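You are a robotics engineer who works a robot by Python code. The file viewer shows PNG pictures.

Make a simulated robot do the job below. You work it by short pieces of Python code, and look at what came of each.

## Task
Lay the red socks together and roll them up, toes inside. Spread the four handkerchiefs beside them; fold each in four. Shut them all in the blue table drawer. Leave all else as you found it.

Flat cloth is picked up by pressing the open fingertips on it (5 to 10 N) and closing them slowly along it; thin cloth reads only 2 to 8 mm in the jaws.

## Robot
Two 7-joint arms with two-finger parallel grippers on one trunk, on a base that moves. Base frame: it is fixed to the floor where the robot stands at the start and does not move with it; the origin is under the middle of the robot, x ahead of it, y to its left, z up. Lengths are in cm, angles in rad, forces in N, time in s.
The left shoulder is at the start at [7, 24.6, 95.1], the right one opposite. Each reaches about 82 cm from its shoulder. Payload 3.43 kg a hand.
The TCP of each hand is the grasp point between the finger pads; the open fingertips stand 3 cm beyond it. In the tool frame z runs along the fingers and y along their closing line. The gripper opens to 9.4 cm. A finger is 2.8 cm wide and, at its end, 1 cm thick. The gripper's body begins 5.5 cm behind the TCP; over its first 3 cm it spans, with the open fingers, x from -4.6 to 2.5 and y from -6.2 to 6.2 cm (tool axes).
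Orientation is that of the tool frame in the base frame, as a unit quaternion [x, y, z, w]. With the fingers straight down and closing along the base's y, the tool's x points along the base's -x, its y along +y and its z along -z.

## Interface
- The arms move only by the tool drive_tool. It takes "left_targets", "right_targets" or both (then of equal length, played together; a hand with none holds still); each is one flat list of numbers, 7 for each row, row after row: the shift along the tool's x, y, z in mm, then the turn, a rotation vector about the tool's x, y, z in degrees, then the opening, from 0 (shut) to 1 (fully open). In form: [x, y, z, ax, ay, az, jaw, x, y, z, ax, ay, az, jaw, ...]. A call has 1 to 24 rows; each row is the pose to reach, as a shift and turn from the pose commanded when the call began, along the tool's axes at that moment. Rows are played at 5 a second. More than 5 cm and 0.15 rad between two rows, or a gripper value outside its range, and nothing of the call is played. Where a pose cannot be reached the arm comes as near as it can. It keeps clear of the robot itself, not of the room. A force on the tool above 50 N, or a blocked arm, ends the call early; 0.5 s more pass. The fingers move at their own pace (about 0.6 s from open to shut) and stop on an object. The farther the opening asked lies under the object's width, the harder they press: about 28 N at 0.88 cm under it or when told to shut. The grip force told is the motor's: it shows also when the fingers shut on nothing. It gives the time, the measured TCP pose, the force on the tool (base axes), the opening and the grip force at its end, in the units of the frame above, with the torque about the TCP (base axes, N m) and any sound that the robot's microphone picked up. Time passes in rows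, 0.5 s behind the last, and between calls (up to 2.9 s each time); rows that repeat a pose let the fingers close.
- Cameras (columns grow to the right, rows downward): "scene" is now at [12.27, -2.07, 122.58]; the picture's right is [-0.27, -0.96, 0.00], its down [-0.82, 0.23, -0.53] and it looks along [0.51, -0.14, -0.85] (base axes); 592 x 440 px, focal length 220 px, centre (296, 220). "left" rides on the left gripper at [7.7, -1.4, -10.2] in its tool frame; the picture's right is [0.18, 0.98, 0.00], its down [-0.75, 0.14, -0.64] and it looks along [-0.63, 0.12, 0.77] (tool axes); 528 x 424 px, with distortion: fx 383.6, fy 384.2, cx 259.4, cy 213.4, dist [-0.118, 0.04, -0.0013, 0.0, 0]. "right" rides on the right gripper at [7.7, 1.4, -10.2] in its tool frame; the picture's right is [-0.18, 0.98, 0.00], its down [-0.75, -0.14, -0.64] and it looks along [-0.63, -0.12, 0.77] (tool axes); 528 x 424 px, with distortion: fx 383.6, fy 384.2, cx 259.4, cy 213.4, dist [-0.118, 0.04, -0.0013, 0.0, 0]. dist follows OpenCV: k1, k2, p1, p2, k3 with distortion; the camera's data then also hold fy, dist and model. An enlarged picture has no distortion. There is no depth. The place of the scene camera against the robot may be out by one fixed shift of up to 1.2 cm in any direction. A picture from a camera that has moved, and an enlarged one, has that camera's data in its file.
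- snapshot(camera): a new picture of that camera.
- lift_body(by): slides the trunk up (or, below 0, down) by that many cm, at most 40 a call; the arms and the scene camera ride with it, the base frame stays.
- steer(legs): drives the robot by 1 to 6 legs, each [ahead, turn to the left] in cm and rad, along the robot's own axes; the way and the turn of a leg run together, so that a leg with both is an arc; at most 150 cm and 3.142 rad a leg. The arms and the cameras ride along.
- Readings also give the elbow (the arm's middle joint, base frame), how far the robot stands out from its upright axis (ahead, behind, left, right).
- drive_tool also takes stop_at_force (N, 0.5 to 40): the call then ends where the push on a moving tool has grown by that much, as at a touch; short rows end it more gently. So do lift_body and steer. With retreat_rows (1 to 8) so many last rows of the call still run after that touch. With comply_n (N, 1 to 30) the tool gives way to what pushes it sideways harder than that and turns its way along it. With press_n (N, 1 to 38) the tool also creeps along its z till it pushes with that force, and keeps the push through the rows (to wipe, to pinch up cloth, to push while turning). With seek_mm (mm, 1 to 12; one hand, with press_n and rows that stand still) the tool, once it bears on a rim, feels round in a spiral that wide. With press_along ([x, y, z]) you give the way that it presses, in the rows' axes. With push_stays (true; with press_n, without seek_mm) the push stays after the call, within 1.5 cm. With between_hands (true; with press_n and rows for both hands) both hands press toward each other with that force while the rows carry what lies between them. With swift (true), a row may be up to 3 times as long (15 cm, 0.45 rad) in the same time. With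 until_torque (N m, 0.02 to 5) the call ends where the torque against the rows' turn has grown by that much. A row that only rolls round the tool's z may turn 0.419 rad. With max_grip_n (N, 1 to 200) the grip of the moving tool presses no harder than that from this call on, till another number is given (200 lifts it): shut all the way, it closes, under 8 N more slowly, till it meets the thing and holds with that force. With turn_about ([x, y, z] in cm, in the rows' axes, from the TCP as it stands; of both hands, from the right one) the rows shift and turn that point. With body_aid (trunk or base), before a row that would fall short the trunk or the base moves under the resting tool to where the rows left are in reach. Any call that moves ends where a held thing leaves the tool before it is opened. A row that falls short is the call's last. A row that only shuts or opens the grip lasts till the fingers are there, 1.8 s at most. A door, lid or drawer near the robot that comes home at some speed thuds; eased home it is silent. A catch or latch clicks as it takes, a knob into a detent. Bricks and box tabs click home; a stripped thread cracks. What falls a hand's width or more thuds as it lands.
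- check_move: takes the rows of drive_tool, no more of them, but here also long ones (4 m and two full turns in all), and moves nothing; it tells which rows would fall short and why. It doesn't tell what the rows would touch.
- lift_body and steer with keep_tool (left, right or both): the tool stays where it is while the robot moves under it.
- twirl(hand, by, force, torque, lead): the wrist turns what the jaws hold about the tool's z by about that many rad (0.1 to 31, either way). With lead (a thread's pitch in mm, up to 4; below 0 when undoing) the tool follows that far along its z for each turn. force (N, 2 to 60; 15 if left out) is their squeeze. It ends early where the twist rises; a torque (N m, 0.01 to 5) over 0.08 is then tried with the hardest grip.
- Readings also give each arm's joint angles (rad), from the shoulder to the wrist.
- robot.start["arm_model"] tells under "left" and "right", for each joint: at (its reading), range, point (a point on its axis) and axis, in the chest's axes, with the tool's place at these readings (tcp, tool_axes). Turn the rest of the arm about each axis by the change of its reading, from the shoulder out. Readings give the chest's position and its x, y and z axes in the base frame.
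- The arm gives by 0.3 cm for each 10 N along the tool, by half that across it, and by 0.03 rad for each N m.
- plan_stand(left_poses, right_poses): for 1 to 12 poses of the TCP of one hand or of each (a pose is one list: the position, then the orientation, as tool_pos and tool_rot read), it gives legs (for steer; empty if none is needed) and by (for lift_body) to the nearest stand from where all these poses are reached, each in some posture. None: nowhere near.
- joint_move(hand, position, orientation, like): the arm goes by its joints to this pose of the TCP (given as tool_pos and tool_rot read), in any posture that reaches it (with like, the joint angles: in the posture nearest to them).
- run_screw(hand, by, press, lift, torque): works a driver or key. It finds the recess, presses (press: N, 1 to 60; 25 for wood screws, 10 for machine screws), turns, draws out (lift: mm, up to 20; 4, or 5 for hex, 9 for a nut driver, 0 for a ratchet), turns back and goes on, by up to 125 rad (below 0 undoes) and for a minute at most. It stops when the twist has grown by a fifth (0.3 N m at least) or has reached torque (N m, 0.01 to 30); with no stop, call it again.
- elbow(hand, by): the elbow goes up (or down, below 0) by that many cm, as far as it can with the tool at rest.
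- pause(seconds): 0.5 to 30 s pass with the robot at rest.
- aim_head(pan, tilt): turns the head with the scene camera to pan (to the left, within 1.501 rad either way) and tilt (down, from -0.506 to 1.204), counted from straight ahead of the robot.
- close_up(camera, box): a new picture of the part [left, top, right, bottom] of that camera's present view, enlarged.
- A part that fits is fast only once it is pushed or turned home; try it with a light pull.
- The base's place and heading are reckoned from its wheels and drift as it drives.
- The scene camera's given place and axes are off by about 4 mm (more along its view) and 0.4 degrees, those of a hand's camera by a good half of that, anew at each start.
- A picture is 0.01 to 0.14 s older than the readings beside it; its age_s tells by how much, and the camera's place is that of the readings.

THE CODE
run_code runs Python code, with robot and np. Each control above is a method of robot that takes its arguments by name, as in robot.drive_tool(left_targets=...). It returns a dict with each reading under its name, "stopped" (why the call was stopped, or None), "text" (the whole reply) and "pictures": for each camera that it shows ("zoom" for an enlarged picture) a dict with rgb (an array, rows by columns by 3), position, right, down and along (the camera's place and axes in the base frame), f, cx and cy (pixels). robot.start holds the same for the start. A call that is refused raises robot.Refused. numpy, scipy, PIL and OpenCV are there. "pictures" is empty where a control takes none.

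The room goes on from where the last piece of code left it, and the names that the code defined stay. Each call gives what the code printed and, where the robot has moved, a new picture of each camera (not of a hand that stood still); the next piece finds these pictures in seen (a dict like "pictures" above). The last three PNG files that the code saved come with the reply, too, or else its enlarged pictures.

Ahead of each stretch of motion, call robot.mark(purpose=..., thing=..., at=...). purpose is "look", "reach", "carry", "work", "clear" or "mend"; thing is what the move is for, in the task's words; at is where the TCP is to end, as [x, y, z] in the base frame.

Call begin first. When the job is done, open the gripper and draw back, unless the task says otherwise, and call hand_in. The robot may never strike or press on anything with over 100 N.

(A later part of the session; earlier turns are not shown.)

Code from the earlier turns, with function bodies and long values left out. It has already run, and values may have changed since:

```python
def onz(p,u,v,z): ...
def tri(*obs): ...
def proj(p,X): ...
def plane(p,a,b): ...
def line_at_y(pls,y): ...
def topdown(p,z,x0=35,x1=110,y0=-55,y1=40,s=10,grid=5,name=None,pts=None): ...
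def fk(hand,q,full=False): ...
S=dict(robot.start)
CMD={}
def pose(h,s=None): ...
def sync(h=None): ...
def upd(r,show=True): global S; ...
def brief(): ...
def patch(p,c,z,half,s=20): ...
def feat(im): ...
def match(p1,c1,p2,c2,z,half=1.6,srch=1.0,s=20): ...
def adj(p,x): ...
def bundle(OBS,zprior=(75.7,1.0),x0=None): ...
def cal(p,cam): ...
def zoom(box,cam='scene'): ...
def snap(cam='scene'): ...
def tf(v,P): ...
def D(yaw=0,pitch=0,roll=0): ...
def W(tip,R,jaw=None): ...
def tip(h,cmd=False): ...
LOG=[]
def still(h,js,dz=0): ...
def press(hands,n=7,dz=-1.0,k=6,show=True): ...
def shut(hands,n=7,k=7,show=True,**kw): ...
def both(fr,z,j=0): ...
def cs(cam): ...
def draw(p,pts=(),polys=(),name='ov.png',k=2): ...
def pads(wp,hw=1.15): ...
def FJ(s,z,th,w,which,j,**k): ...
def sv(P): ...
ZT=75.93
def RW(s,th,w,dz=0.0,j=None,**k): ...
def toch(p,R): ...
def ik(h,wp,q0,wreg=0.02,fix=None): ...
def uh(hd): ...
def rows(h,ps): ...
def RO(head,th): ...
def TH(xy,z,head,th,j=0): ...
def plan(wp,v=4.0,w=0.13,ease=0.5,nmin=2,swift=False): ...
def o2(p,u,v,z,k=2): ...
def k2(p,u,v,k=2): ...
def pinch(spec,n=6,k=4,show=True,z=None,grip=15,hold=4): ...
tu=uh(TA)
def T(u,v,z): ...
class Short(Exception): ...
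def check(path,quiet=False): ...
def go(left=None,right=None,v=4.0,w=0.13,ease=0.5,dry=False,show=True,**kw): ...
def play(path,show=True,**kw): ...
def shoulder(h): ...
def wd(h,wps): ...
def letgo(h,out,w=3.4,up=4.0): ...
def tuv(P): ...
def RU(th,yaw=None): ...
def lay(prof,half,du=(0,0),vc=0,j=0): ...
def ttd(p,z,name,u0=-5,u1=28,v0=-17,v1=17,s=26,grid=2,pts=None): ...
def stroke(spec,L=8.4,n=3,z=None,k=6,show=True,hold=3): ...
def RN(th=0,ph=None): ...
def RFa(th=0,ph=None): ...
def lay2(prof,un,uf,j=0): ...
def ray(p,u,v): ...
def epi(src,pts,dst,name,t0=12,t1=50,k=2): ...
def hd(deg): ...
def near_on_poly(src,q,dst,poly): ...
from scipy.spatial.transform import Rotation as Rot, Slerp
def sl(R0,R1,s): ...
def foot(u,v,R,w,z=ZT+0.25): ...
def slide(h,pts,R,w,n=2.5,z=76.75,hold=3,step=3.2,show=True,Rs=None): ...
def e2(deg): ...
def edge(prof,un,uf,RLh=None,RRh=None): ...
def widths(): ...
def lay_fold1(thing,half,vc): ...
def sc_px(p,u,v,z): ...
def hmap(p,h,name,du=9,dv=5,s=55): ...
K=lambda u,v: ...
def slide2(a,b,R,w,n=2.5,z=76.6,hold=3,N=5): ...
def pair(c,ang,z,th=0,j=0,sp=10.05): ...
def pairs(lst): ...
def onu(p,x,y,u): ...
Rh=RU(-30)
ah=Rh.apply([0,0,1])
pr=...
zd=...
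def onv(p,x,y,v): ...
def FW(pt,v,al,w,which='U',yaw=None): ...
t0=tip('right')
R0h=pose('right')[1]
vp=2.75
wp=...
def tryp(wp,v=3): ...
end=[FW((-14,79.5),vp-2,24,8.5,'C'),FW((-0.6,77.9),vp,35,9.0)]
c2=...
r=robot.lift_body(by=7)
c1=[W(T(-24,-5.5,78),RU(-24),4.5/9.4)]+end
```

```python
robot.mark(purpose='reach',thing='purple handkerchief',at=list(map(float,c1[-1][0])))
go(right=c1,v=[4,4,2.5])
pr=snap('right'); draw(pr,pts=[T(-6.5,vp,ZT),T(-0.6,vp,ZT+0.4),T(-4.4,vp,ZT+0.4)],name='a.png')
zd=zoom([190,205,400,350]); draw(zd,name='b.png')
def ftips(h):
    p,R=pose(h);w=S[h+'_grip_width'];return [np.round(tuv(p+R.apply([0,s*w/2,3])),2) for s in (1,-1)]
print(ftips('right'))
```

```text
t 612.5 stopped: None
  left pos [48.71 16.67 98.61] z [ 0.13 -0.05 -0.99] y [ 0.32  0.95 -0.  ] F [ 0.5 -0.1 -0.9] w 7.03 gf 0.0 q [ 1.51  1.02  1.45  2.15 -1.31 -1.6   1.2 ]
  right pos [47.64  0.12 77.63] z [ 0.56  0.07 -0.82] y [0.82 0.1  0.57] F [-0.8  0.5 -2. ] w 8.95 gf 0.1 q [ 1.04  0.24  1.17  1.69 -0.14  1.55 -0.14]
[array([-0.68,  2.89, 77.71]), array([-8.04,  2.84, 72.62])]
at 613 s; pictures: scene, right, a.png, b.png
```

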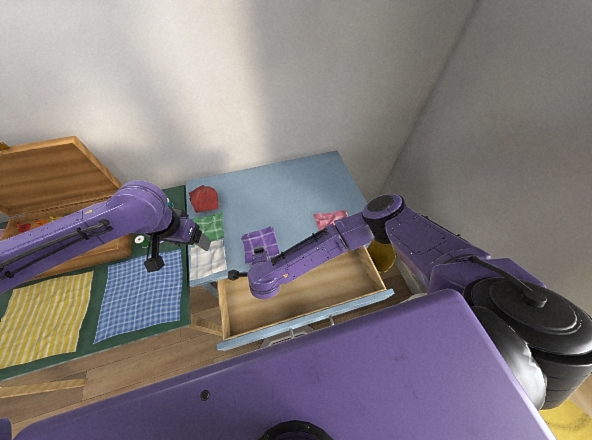

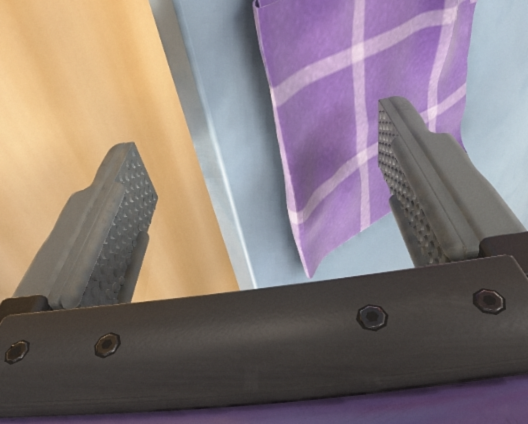

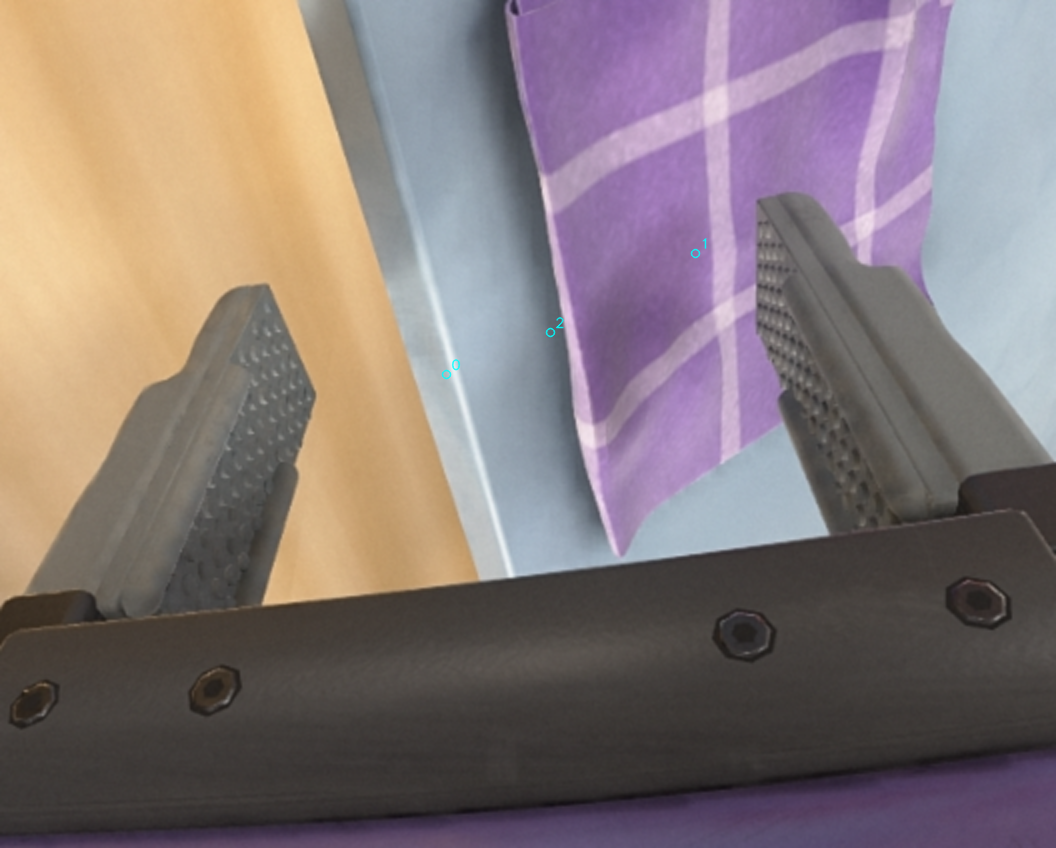

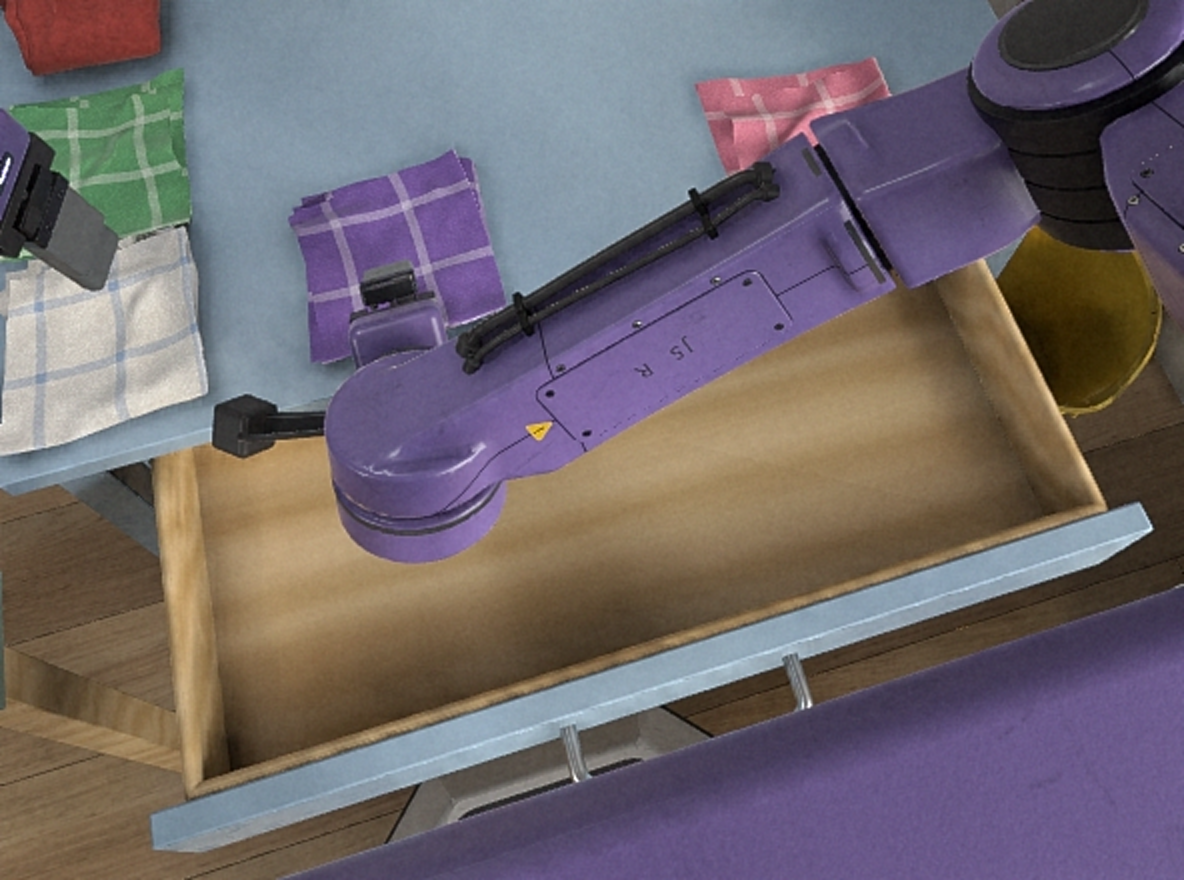

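```python
def drag_out(h,v,u0,u1,al=35,w=9.0,z=76.6,n=2.5,v1=None,N=4):
    v1=v if v1 is None else v1
    ps=[FW((u0,z+0.35),v,al,w)]+[FW((u0,z-0.01*i),v,al,w) for i in range(3)]
    for i in range(1,N+1):
        t=i/N;s=0.5*t+0.5*t*t*(3-2*t);ps.append(FW((u0+(u1-u0)*s,z-0.03),v+(v1-v)*s,al,w))
    if not check({h:ps},True)['ok']: raise Short('drag')
    play({h:ps[:1]},False)
    pa=[float(x) for x in CMD[h][1].inv().apply([0,0,-1])]
    return play({h:ps[1:]},True,press_n=n,press_along=pa)
robot.mark(purpose='carry',thing='purple handkerchief',at=list(map(float,FW((-5.8,76.3),vp,35,9)[0])))
drag_out('right',vp,-0.55,-5.8)
print(ftips('right'))
pr=snap('right'); draw(pr,pts=[T(-6.5,vp,ZT),T(-9.6,vp,ZT+0.4)],name='a.png')
pl=snap('left'); draw(pl,name='b.png')
```

```text
t 615.0 stopped: None
  left pos [48.67 16.65 98.63] z [ 0.13 -0.05 -0.99] y [ 0.32  0.95 -0.  ] F [ 0.4 -0.3 -1.1] w 7.03 gf 0.1 q [ 1.51  1.02  1.45  2.15 -1.31 -1.6   1.2 ]
  right pos [42.54 -0.48 75.91] z [ 0.57  0.08 -0.81] y [0.81 0.1  0.58] F [0.8 0.9 3.9] w 9.07 gf 2.6 q [ 1.    0.21  1.07  1.74 -0.26  1.64 -0.05]
[array([-5.77,  2.9 , 76.09]), array([-13.16,   2.87,  70.84])]
at 615 s; pictures: scene, right, a.png, b.png
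```

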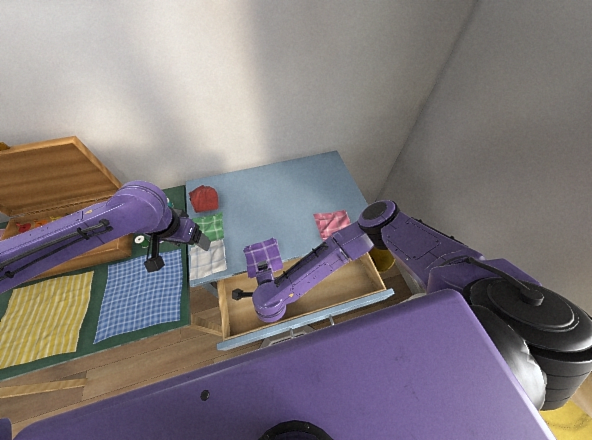

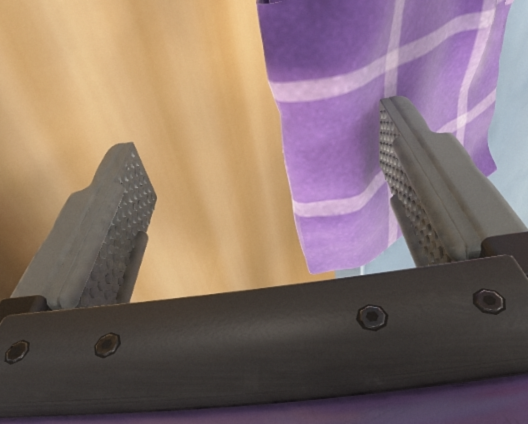

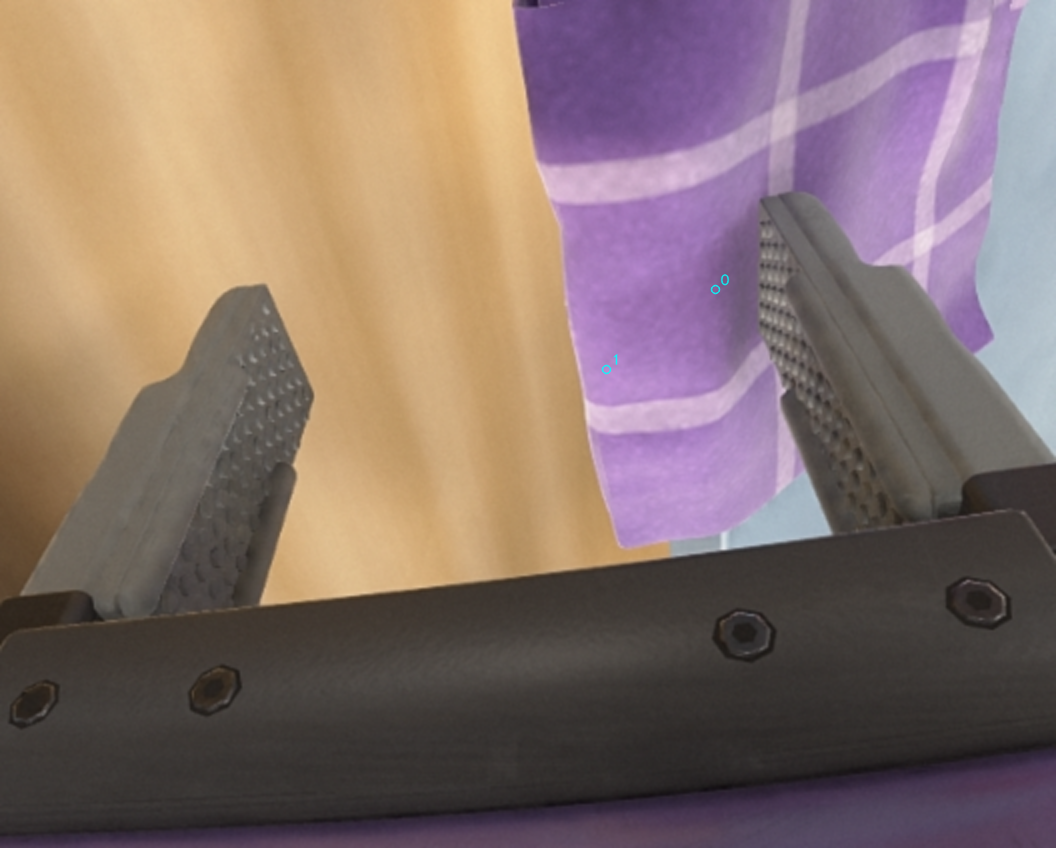

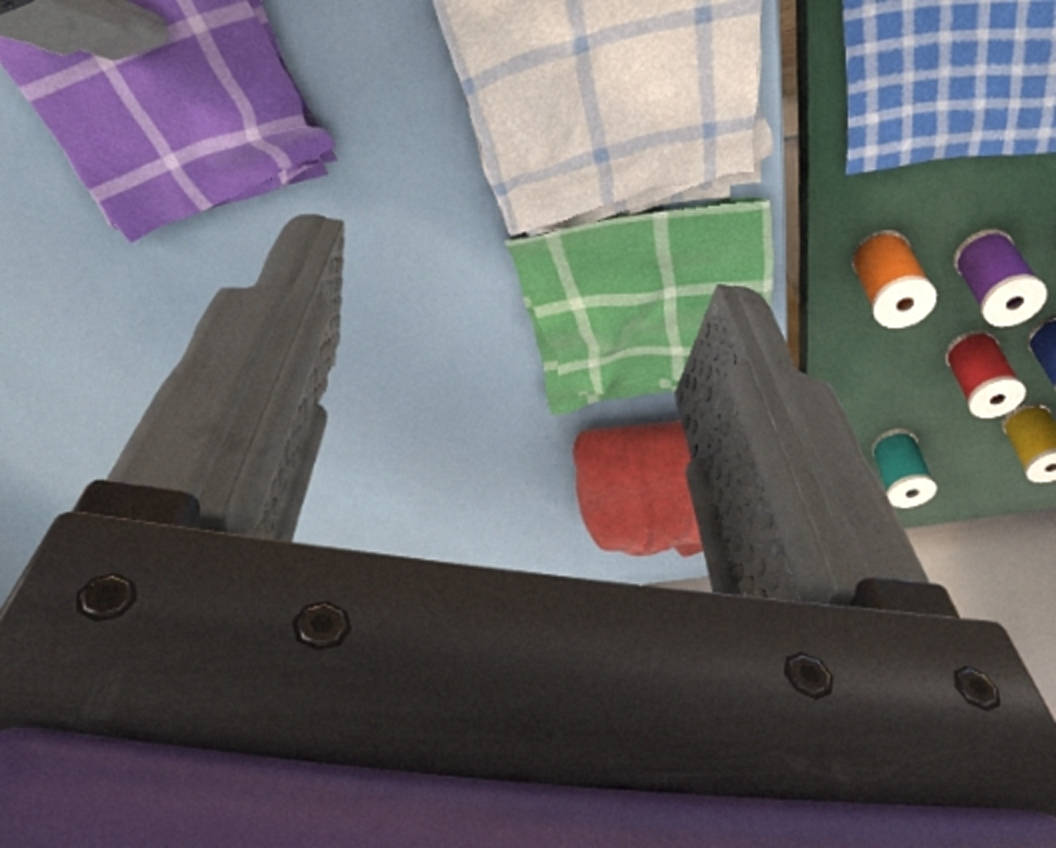

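```python
def clamp(h,v,al=55,ut=-7.15,zt=76.55,zl=72.0):
    wp=[FW((-4.9,77.6),v,46,8.7),FW((ut-0.25,zl),v,al,7.4,'L'),FW((ut-0.15,74.7),v,al,3.8,'L'),FW((ut-0.03,76.15),v,al,1.0,'L')]
    go(**{h:wp},v=[2,2,1.4,1.0],w=0.14,show=False)
    return play({h:[FW((ut,zt),v,al,0,'C')]*2},max_grip_n=15)
robot.mark(purpose='reach',thing='purple handkerchief',at=list(map(float,FW((-7.15,76.55),vp,55,0,'C')[0])))
clamp('right',vp)
print(ftips('right'))
pr=snap('right'); draw(pr,name='a.png')
pl=zoom([0,0,200,140],'left'); draw(pl,name='b.png')
```

```text
t 618.3 stopped: None
  left pos [48.71 16.66 98.62] z [ 0.13 -0.05 -0.99] y [ 0.32  0.95 -0.  ] F [ 0.9 -0.1 -0.7] w 7.03 gf 0.1 q [ 1.51  1.02  1.45  2.14 -1.31 -1.6   1.2 ]
  right pos [44.02 -0.43 78.06] z [ 0.81  0.09 -0.58] y [0.58 0.07 0.81] F [-0.9  0.4 -2.9] w 1.85 gf 0.0 q [ 1.04  0.1   0.91  1.71 -0.61  1.91  0.04]
[array([-6.75,  2.73, 77.07]), array([-7.82,  2.73, 75.56])]
at 618 s; pictures: scene, right, a.png, b.png
```

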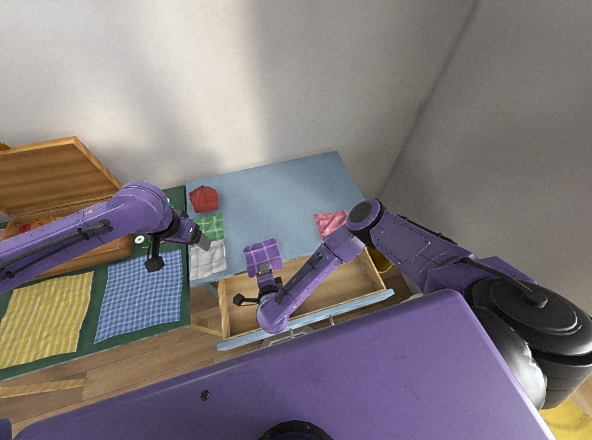

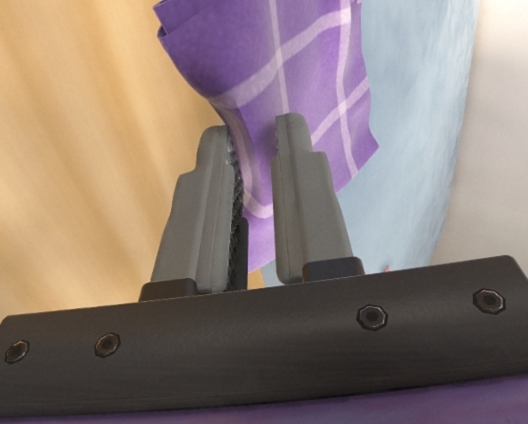

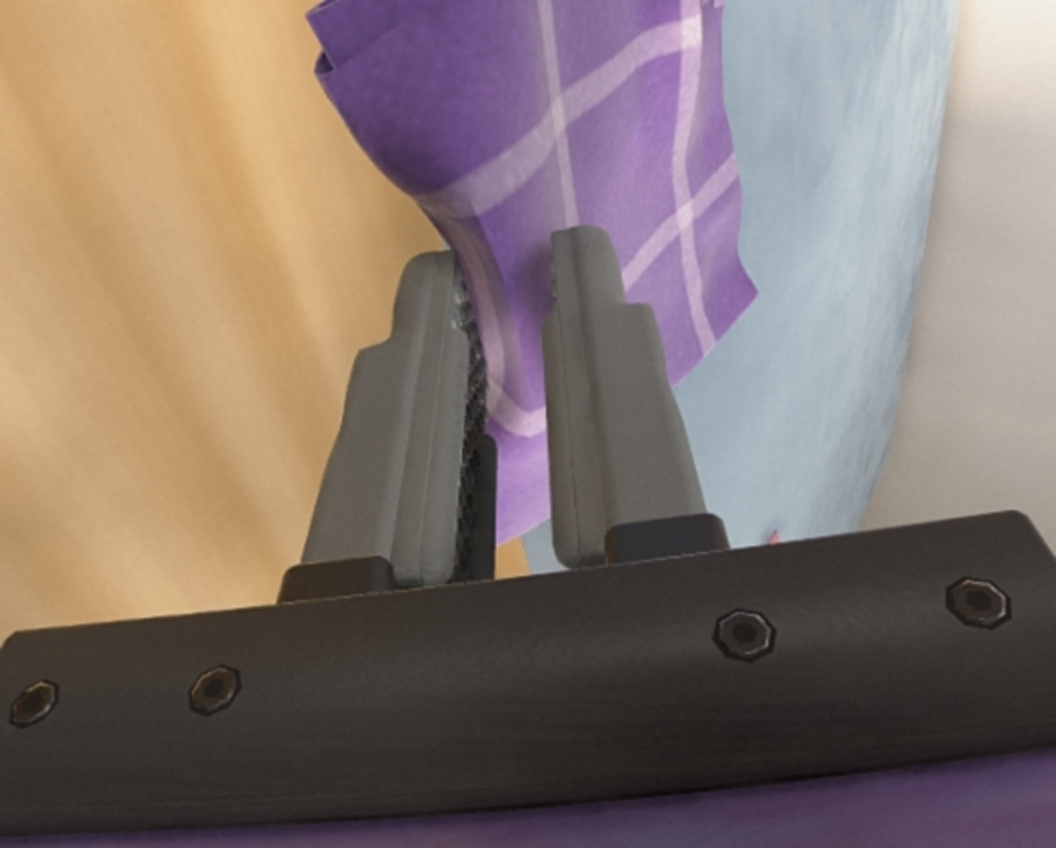

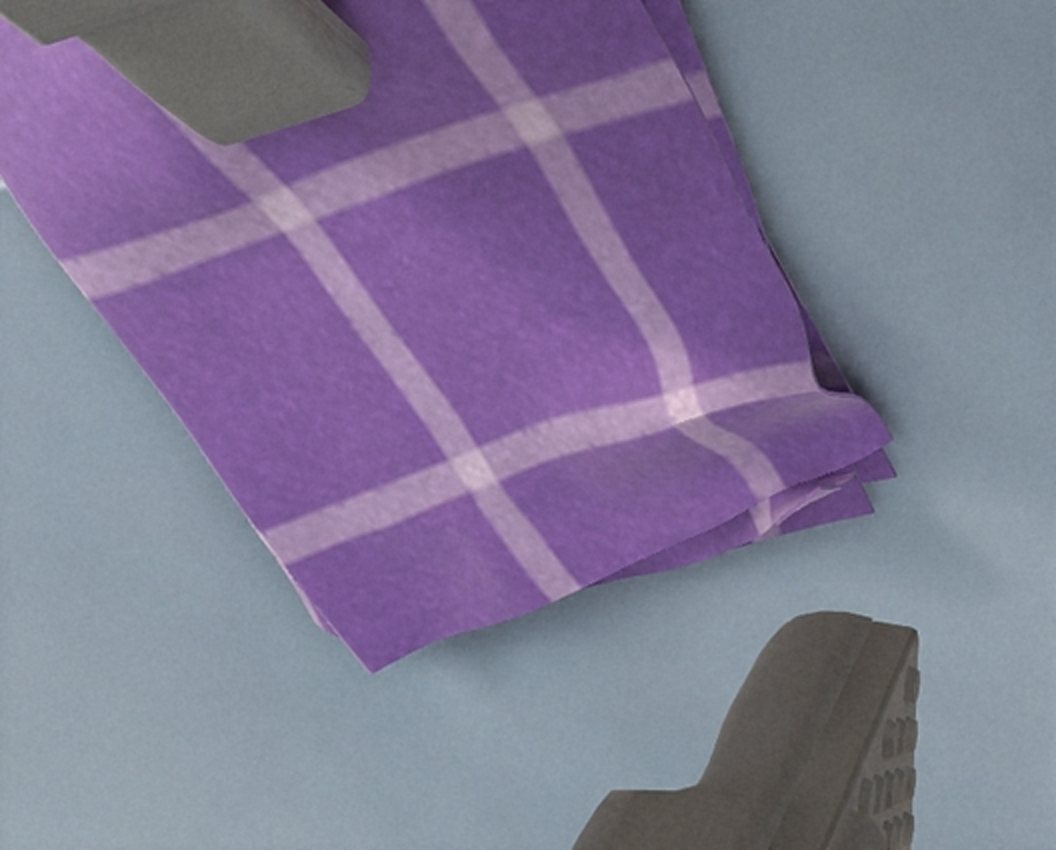

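```python
r=robot.snapshot(camera='right'); print({k:r[k] for k in r if 'grip' in k or 'finger' in k or k=='clock'})
draw(cal(r['pictures']['right'],'right'),name='a.png')
print(LOG[-1][-900:])
```

```text
{}
[0.16, 0.985, -0.012, 0.067]
left_force: [0.9, -0.1, -0.7]
left_wrist_torque: [0.01, 0.12, -0.01]
left_grip_width: 7.03
left_finger_force: 0.1
left_joint angles: [1.508, 1.016, 1.45, 2.143, -1.309, -1.597, 1.196]
left_elbow: [26.6, 44.3, 122.1]
right_tool_pos: [44.02, -0.43, 78.06]
right_tool_rot: [0.591, 0.665, 0.341, 0.305]
right_force: [-0.9, 0.4, -2.9]
right_wrist_torque: [-0.01, -0.41, -0.07]
right_grip_width: 1.85
right_finger_force: 0.0
right_joint angles: [1.044, 0.103, 0.909, 1.714, -0.607, 1.911, 0.035]
right_elbow: [41.1, -27.5, 107.4]
right joints allow a turn about the tool's z of: [3.491, -3.665]
trunk travel left (down, up): [-81.5, 2.5]
robot x, y, heading: [7.26, -5.48, 0.109]
stands out: [48.0, 27.0, 54.0, 32.0]
chest position: [7.31, -5.77, 123.57]
chest axes: [[0.9939, 0.1099, -0.0002], [-0.1099, 0.9939, -0.0001], [0.0002, 0.0002, 1.0]]
head pan, tilt: [-0.276, 1.018]
at 618 s; pictures: a.png
```

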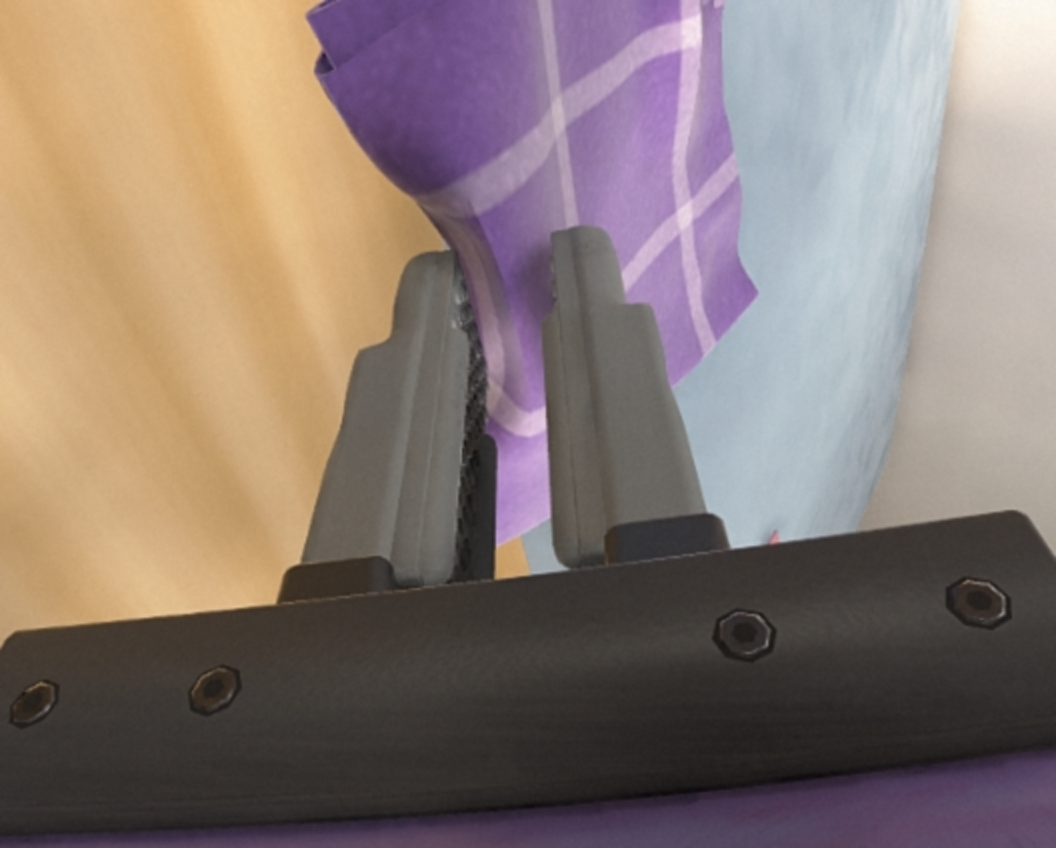

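```python
play({'right':[FW((-7.1,76.6),vp,55,0,'C')]*4})
print(ftips('right'))
pr=snap('right'); draw(pr,name='a.png')
```

```text
t 619.8 stopped: None
  left pos [48.69 16.65 98.63] z [ 0.13 -0.05 -0.99] y [ 0.32  0.95 -0.  ] F [ 0.7 -0.3 -0.4] w 7.03 gf 0.1 q [ 1.51  1.02  1.45  2.14 -1.31 -1.6   1.2 ]
  right pos [44.13 -0.45 78.19] z [ 0.81  0.09 -0.58] y [0.58 0.07 0.81] F [-2.1  0.6 -2.1] w 0.37 gf 15.4 q [ 1.05  0.11  0.91  1.72 -0.6   1.91  0.04]
[array([-7.07,  2.7 , 76.59]), array([-7.29,  2.7 , 76.29])]
at 620 s; pictures: scene, right, a.png
```

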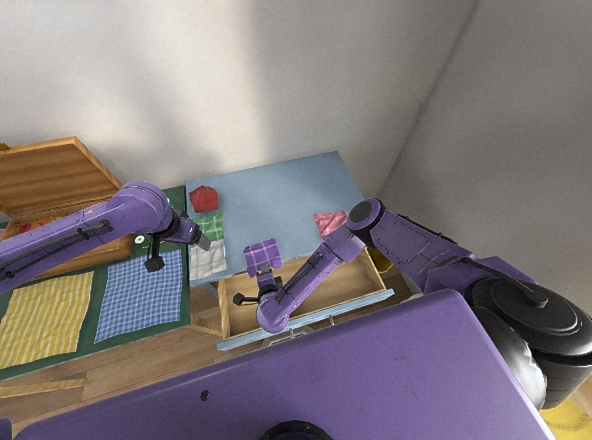

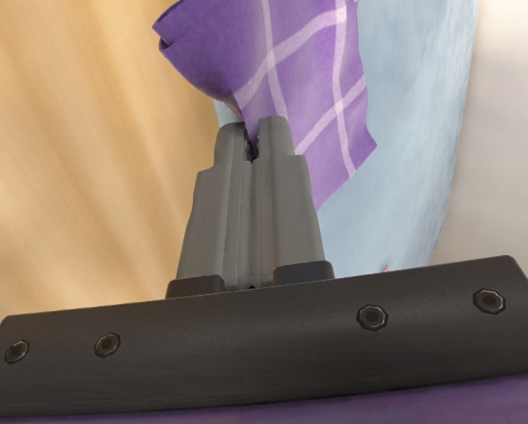

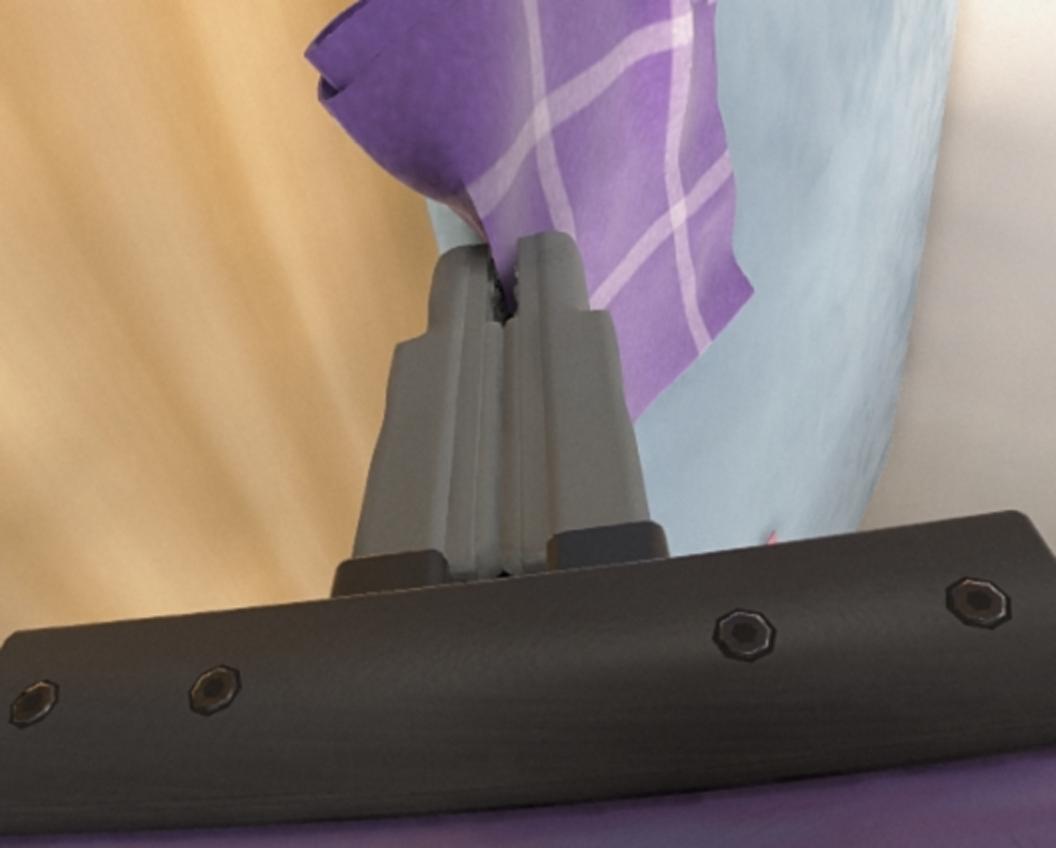

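```python
def HP(u,v,z,yaw,al,w=0):
    return W(T(u,v,z),Rot.from_euler('z',yaw,degrees=True)*RU(-al),w/9.4)
ZF=65.7
wp=[HP(-8.6,vp,79.5,0,45),HP(-11.5,vp,84.5,0,28),HP(-14.5,0,84.5,30,12),HP(-15.8,-5,81.5,68,4),HP(-15.8,-9.5,78.7,90,3)]
print(wd('right',wp))
robot.mark(purpose='carry',thing='purple handkerchief',at=list(map(float,wp[-1][0])))
go(right=wp,v=[2.5,3,3,3,2.5],w=0.14)
pr=snap('right'); draw(pr,name='a.png')
zd=zoom([190,205,400,350]); draw(zd,name='b.png')
```

```text
[41.52 37.1  34.63 35.18 35.54]
t 623.7 stopped: None
  left pos [48.7  16.65 98.62] z [ 0.13 -0.05 -0.99] y [ 0.32  0.95 -0.  ] F [ 0.7 -0.3 -0.4] w 7.03 gf 0.1 q [ 1.51  1.02  1.45  2.14 -1.31 -1.6   1.2 ]
  right pos [ 39.42 -13.52  81.62] z [-0.02  0.05 -1.  ] y [-0.12  0.99  0.05] F [-0.6  1.1 -0.9] w 0.33 gf 13.7 q [ 1.39  0.69  0.99  2.13  0.7   1.22 -1.87]
at 625 s; pictures: scene, right, a.png, b.png
```

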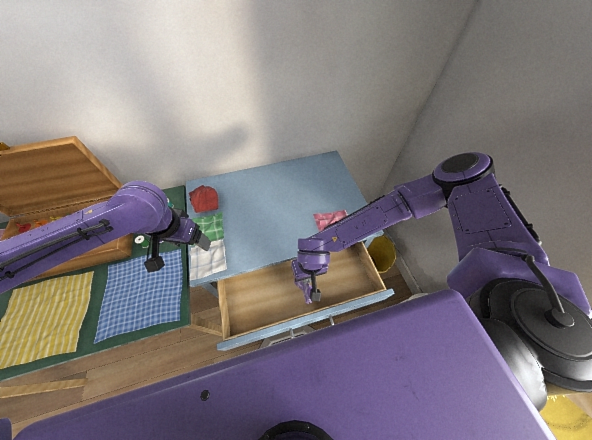

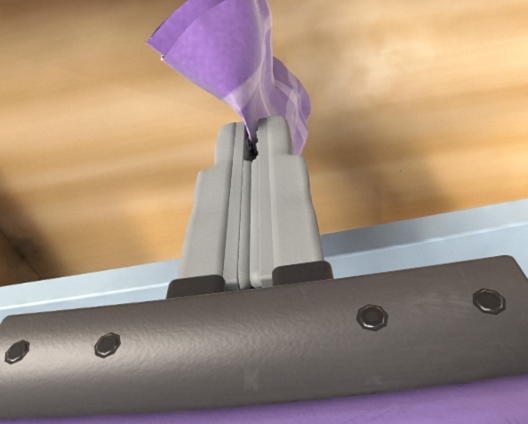

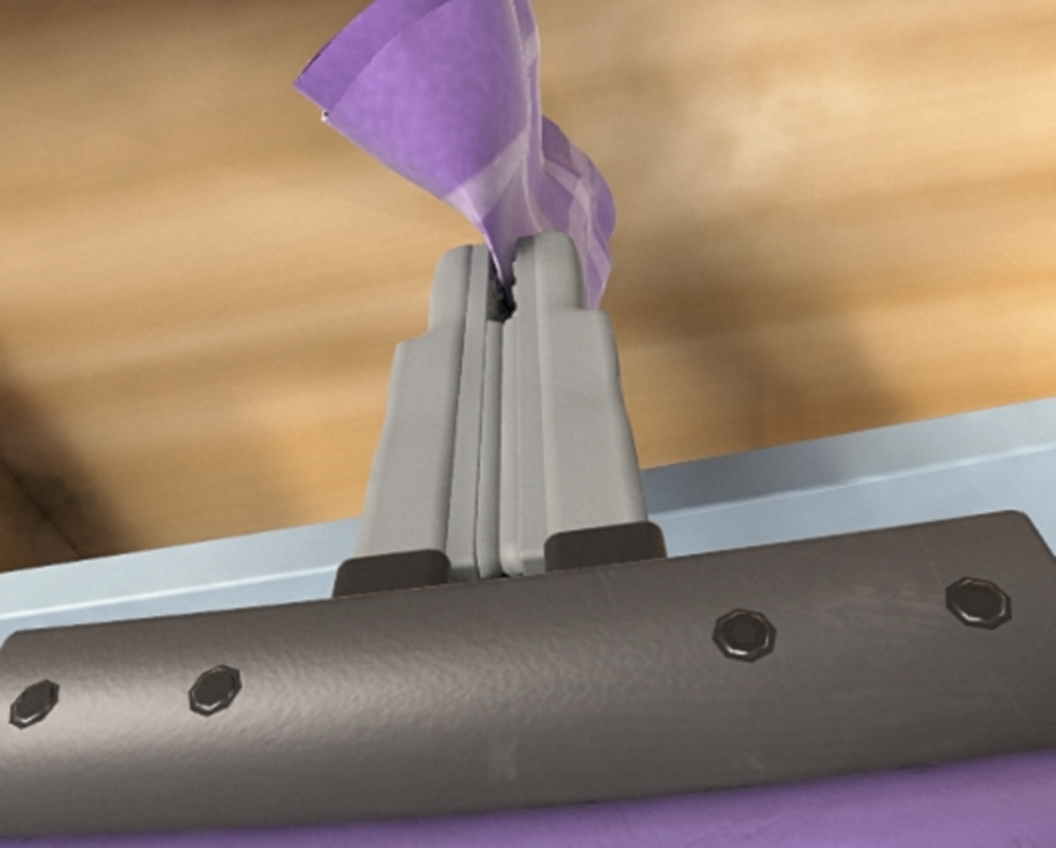

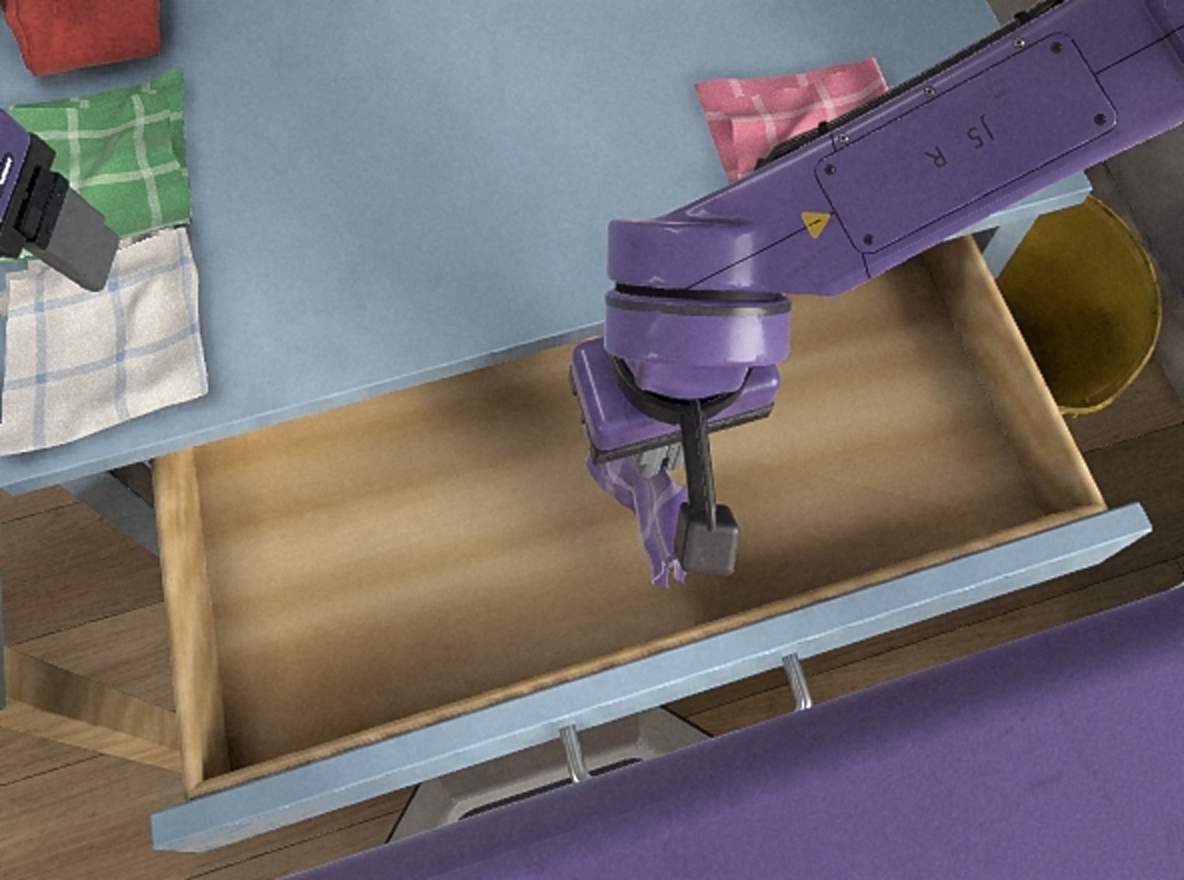

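```python
zs=zoom([285,265,330,315]); draw(zs,name='a.png')
for nm,(x,y) in dict(inner=(295,85),outer=(325,118),far=(610,215)).items():
    print(nm,[np.round(tuv(o2(pr,x,y,z)),1) for z in (79,78,77,76,75)])
print('floor corners')
zd0=zd
for z in (66.5,65.5,64.5): print(z,tuv(o2(zd,228,765,z)),tuv(o2(zd,1040,512,z)),tuv(o2(zd,925,257,z)),tuv(o2(pr,75,545,z)))
print(tuv(o2(zd,200,786,72.5)),tuv(o2(zd,1092,500,72.5)))
```

```text
inner [array([-20.6, -12.2,  79. ]), array([-20.4, -12.4,  78. ]), array([-20.2, -12.7,  77. ]), array([-19.9, -13. ,  76. ]), array([-19.7, -13.2,  75. ])]
outer [array([-20. , -11.9,  79. ]), array([-19.7, -12.1,  78. ]), array([-19.5, -12.4,  77. ]), array([-19.2, -12.6,  76. ]), array([-19. , -12.9,  75. ])]
far [array([-17.4,  -7.5,  79. ]), array([-16.9,  -7.4,  78. ]), array([-16.5,  -7.3,  77. ]), array([-16. ,  -7.2,  76. ]), array([-15.6,  -7.1,  75. ])]
floor corners
66.5 [-23.69  19.5   66.5 ] [-24.01 -34.27  66.5 ] [ -4.78 -34.62  66.5 ] [ -0.69 -32.88  66.5 ]
65.5 [-23.56  19.73  65.5 ] [-23.88 -34.68  65.5 ] [ -4.43 -35.03  65.5 ] [  0.2  -33.83  65.5 ]
64.5 [-23.42  19.97  64.5 ] [-23.75 -35.08  64.5 ] [ -4.07 -35.44  64.5 ] [  1.08 -34.78  64.5 ]
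[-25.09  19.71  72.5 ] [-25.04 -35.28  72.5 ]
at 625 s; pictures: a.png
```

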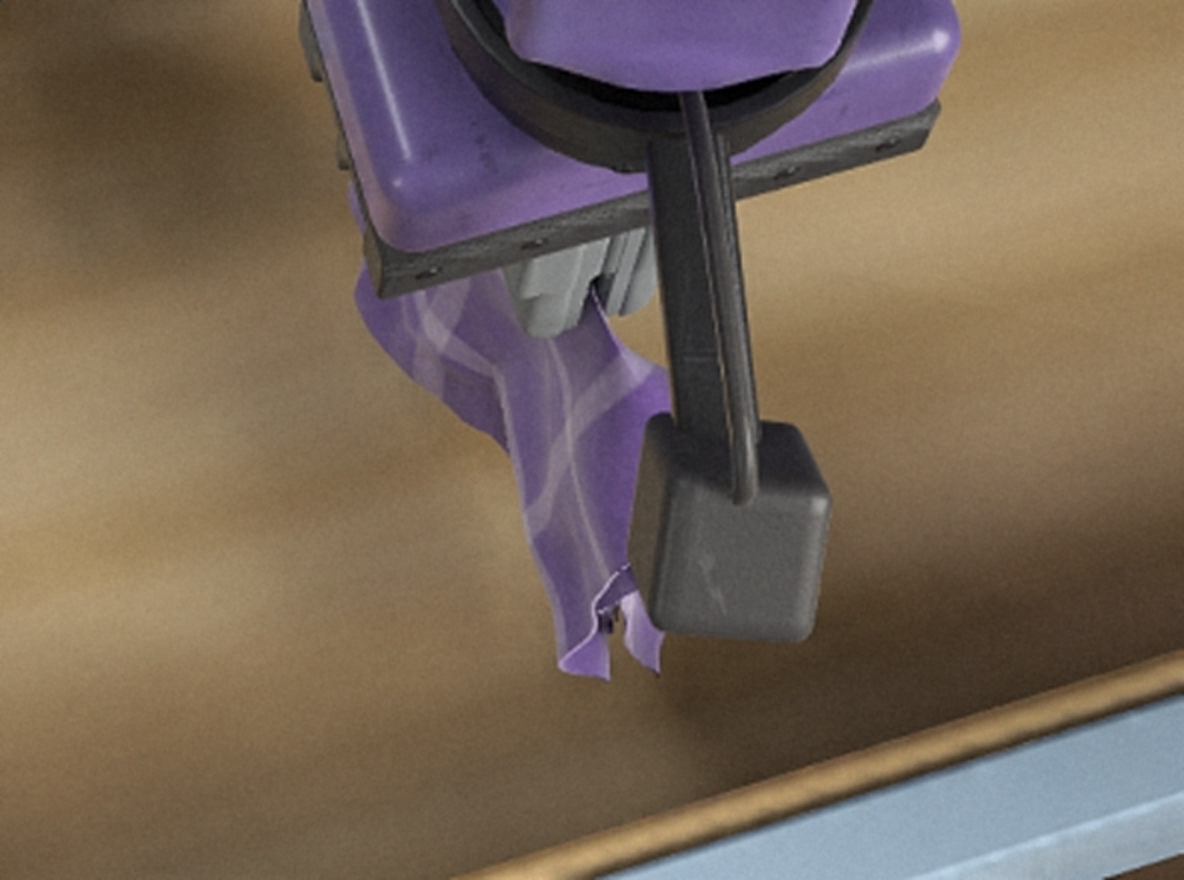

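```python
ZF=65.3
wp=[HP(-15.8,-10.7,76.5,90,5),HP(-15.8,-14.4,74.2,90,7),HP(-15.8,-18.8,71.5,90,8),HP(-15.8,-22,69.6,90,8)]
robot.mark(purpose='carry',thing='purple handkerchief',at=list(map(float,HP(-15.8,-23.3,66.7,90,12)[0])))
go(right=wp,v=[2.2,2.6,2.6,2],w=0.14)
pr=snap('right'); draw(pr,name='a.png')
zd=zoom([270,240,390,330]); draw(zd,name='b.png')
```

```text
t 627.0 stopped: None
  left pos [48.71 16.64 98.62] z [ 0.13 -0.05 -0.99] y [ 0.32  0.95 -0.  ] F [ 0.7 -0.4 -0.4] w 7.03 gf 0.0 q [ 1.51  1.02  1.45  2.14 -1.31 -1.6   1.2 ]
  right pos [ 40.72 -26.27  72.59] z [-0.03  0.13 -0.99] y [-0.11  0.98  0.13] F [-0.6  1.4 -1.3] w 0.33 gf 13.3 q [ 1.24  1.    0.87  1.94  0.74  0.79 -2.1 ]
at 627 s; pictures: scene, right, a.png, b.png
```

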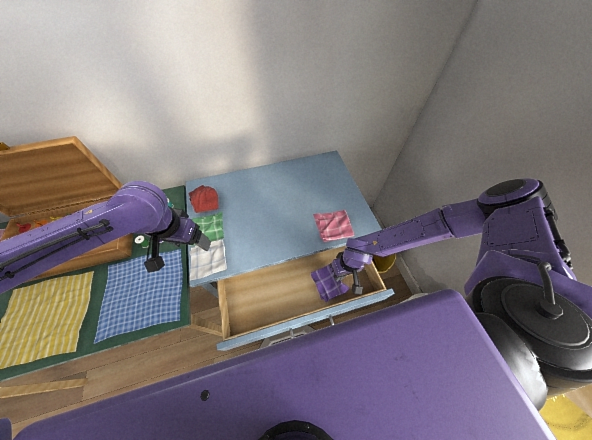

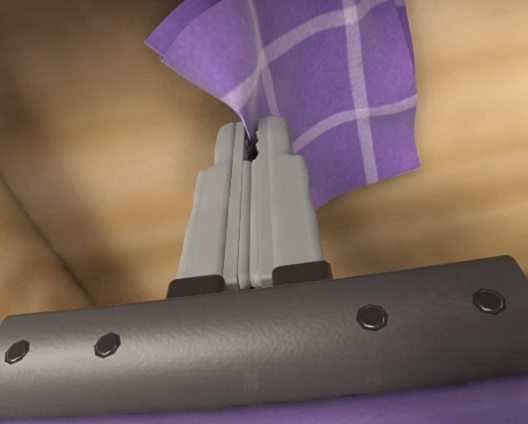

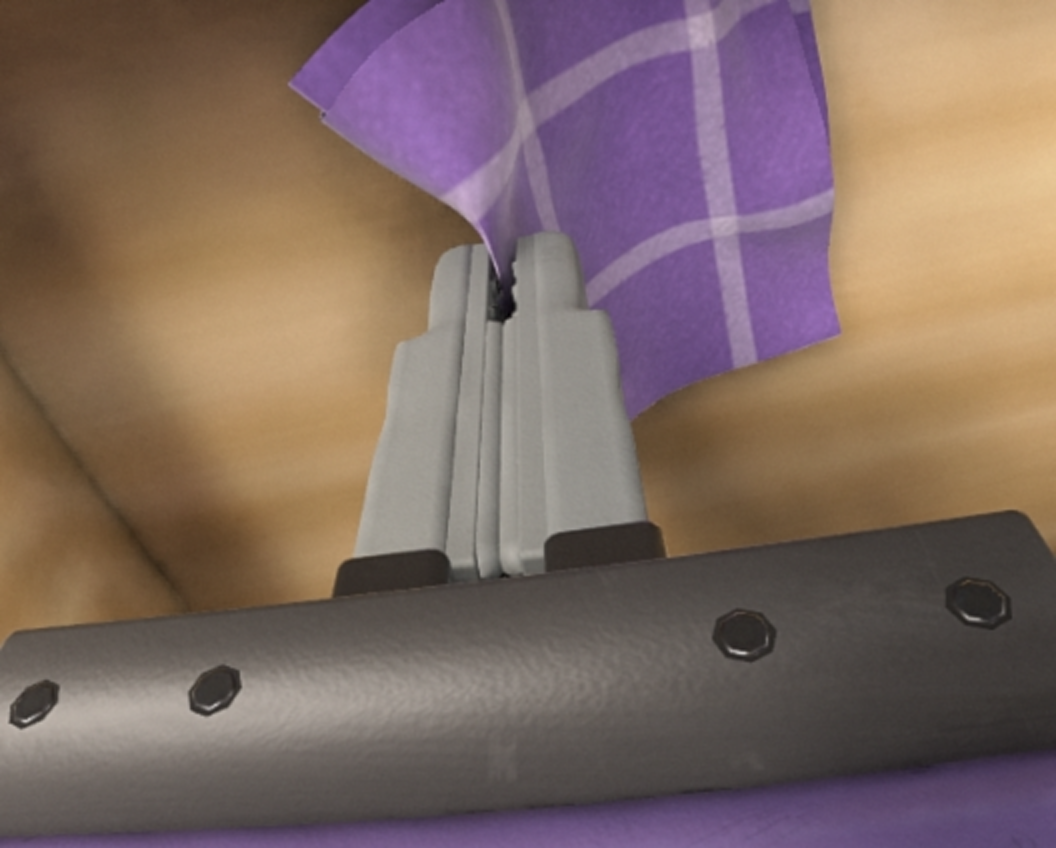

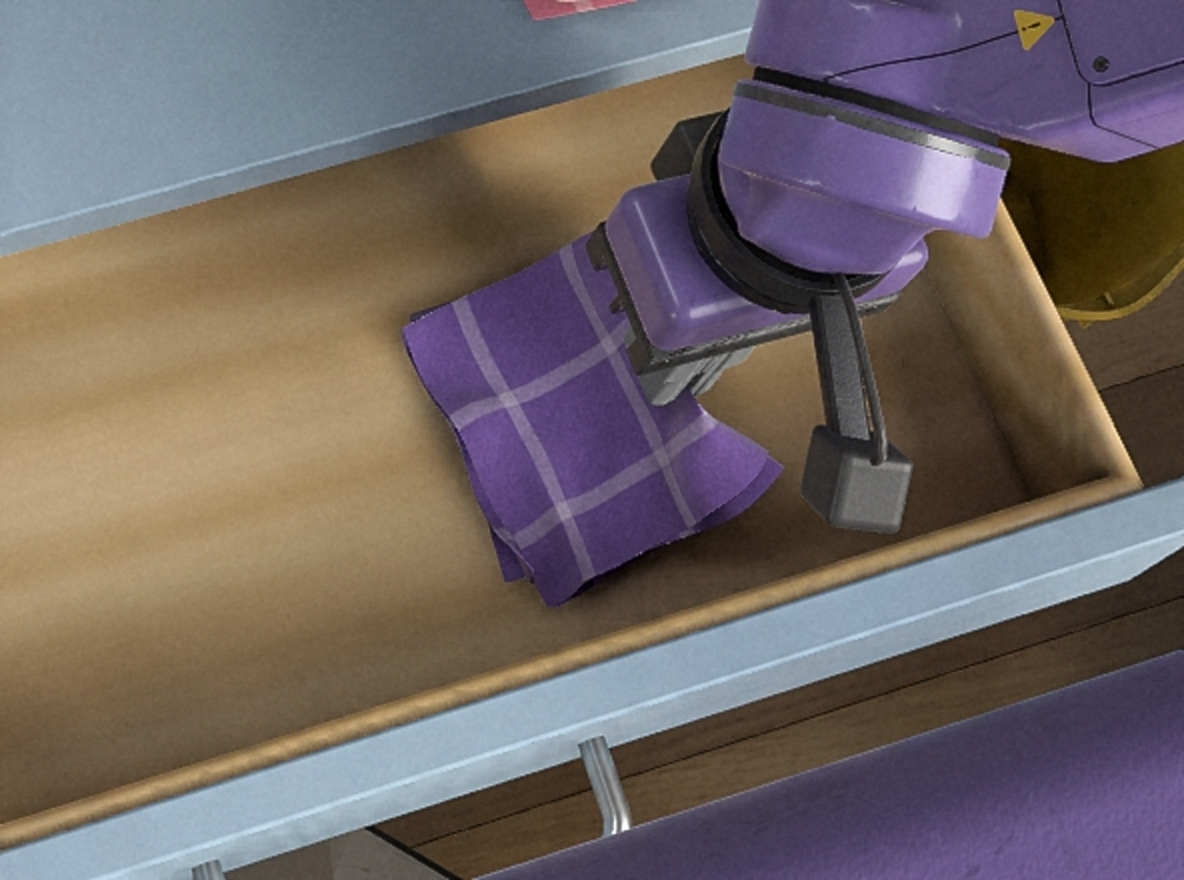

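```python
for nm,a,b in [('free far',(840,334),(402,330)),('flop',(290,85),(783,467))]:
    X,e=tri(k2(pr,*a),k2(zd,*b));print(nm,np.round(tuv(X),2),e)
for z in (66.5,66,65.5,65,64.5): print(z,tuv(o2(pr,60,432,z)),tuv(o2(pr,185,603,z)),tuv(o2(zd,1030,495,z)),tuv(o2(zd,940,290,z)))
```

```text
free far [-11.   -13.48  66.19] [0.21, 0.21]
flop [-20.9  -24.83  69.54] [0.15, 0.15]
66.5 [-13.61 -33.98  66.5 ] [ -6.63 -34.03  66.5 ] [-24.18 -34.34  66.5 ] [-15.84 -34.59  66.5 ]
66 [-13.3  -34.33  66.  ] [ -6.12 -34.38  66.  ] [-24.12 -34.54  66.  ] [-15.73 -34.79  66.  ]
65.5 [-13.   -34.68  65.5 ] [ -5.61 -34.73  65.5 ] [-24.05 -34.74  65.5 ] [-15.61 -35.    65.5 ]
65 [-12.7  -35.03  65.  ] [ -5.1  -35.09  65.  ] [-23.99 -34.94  65.  ] [-15.5 -35.2  65. ]
64.5 [-12.4  -35.38  64.5 ] [ -4.59 -35.44  64.5 ] [-23.93 -35.15  64.5 ] [-15.39 -35.4   64.5 ]
at 627 s; pictures: none, as the robot has not moved
```

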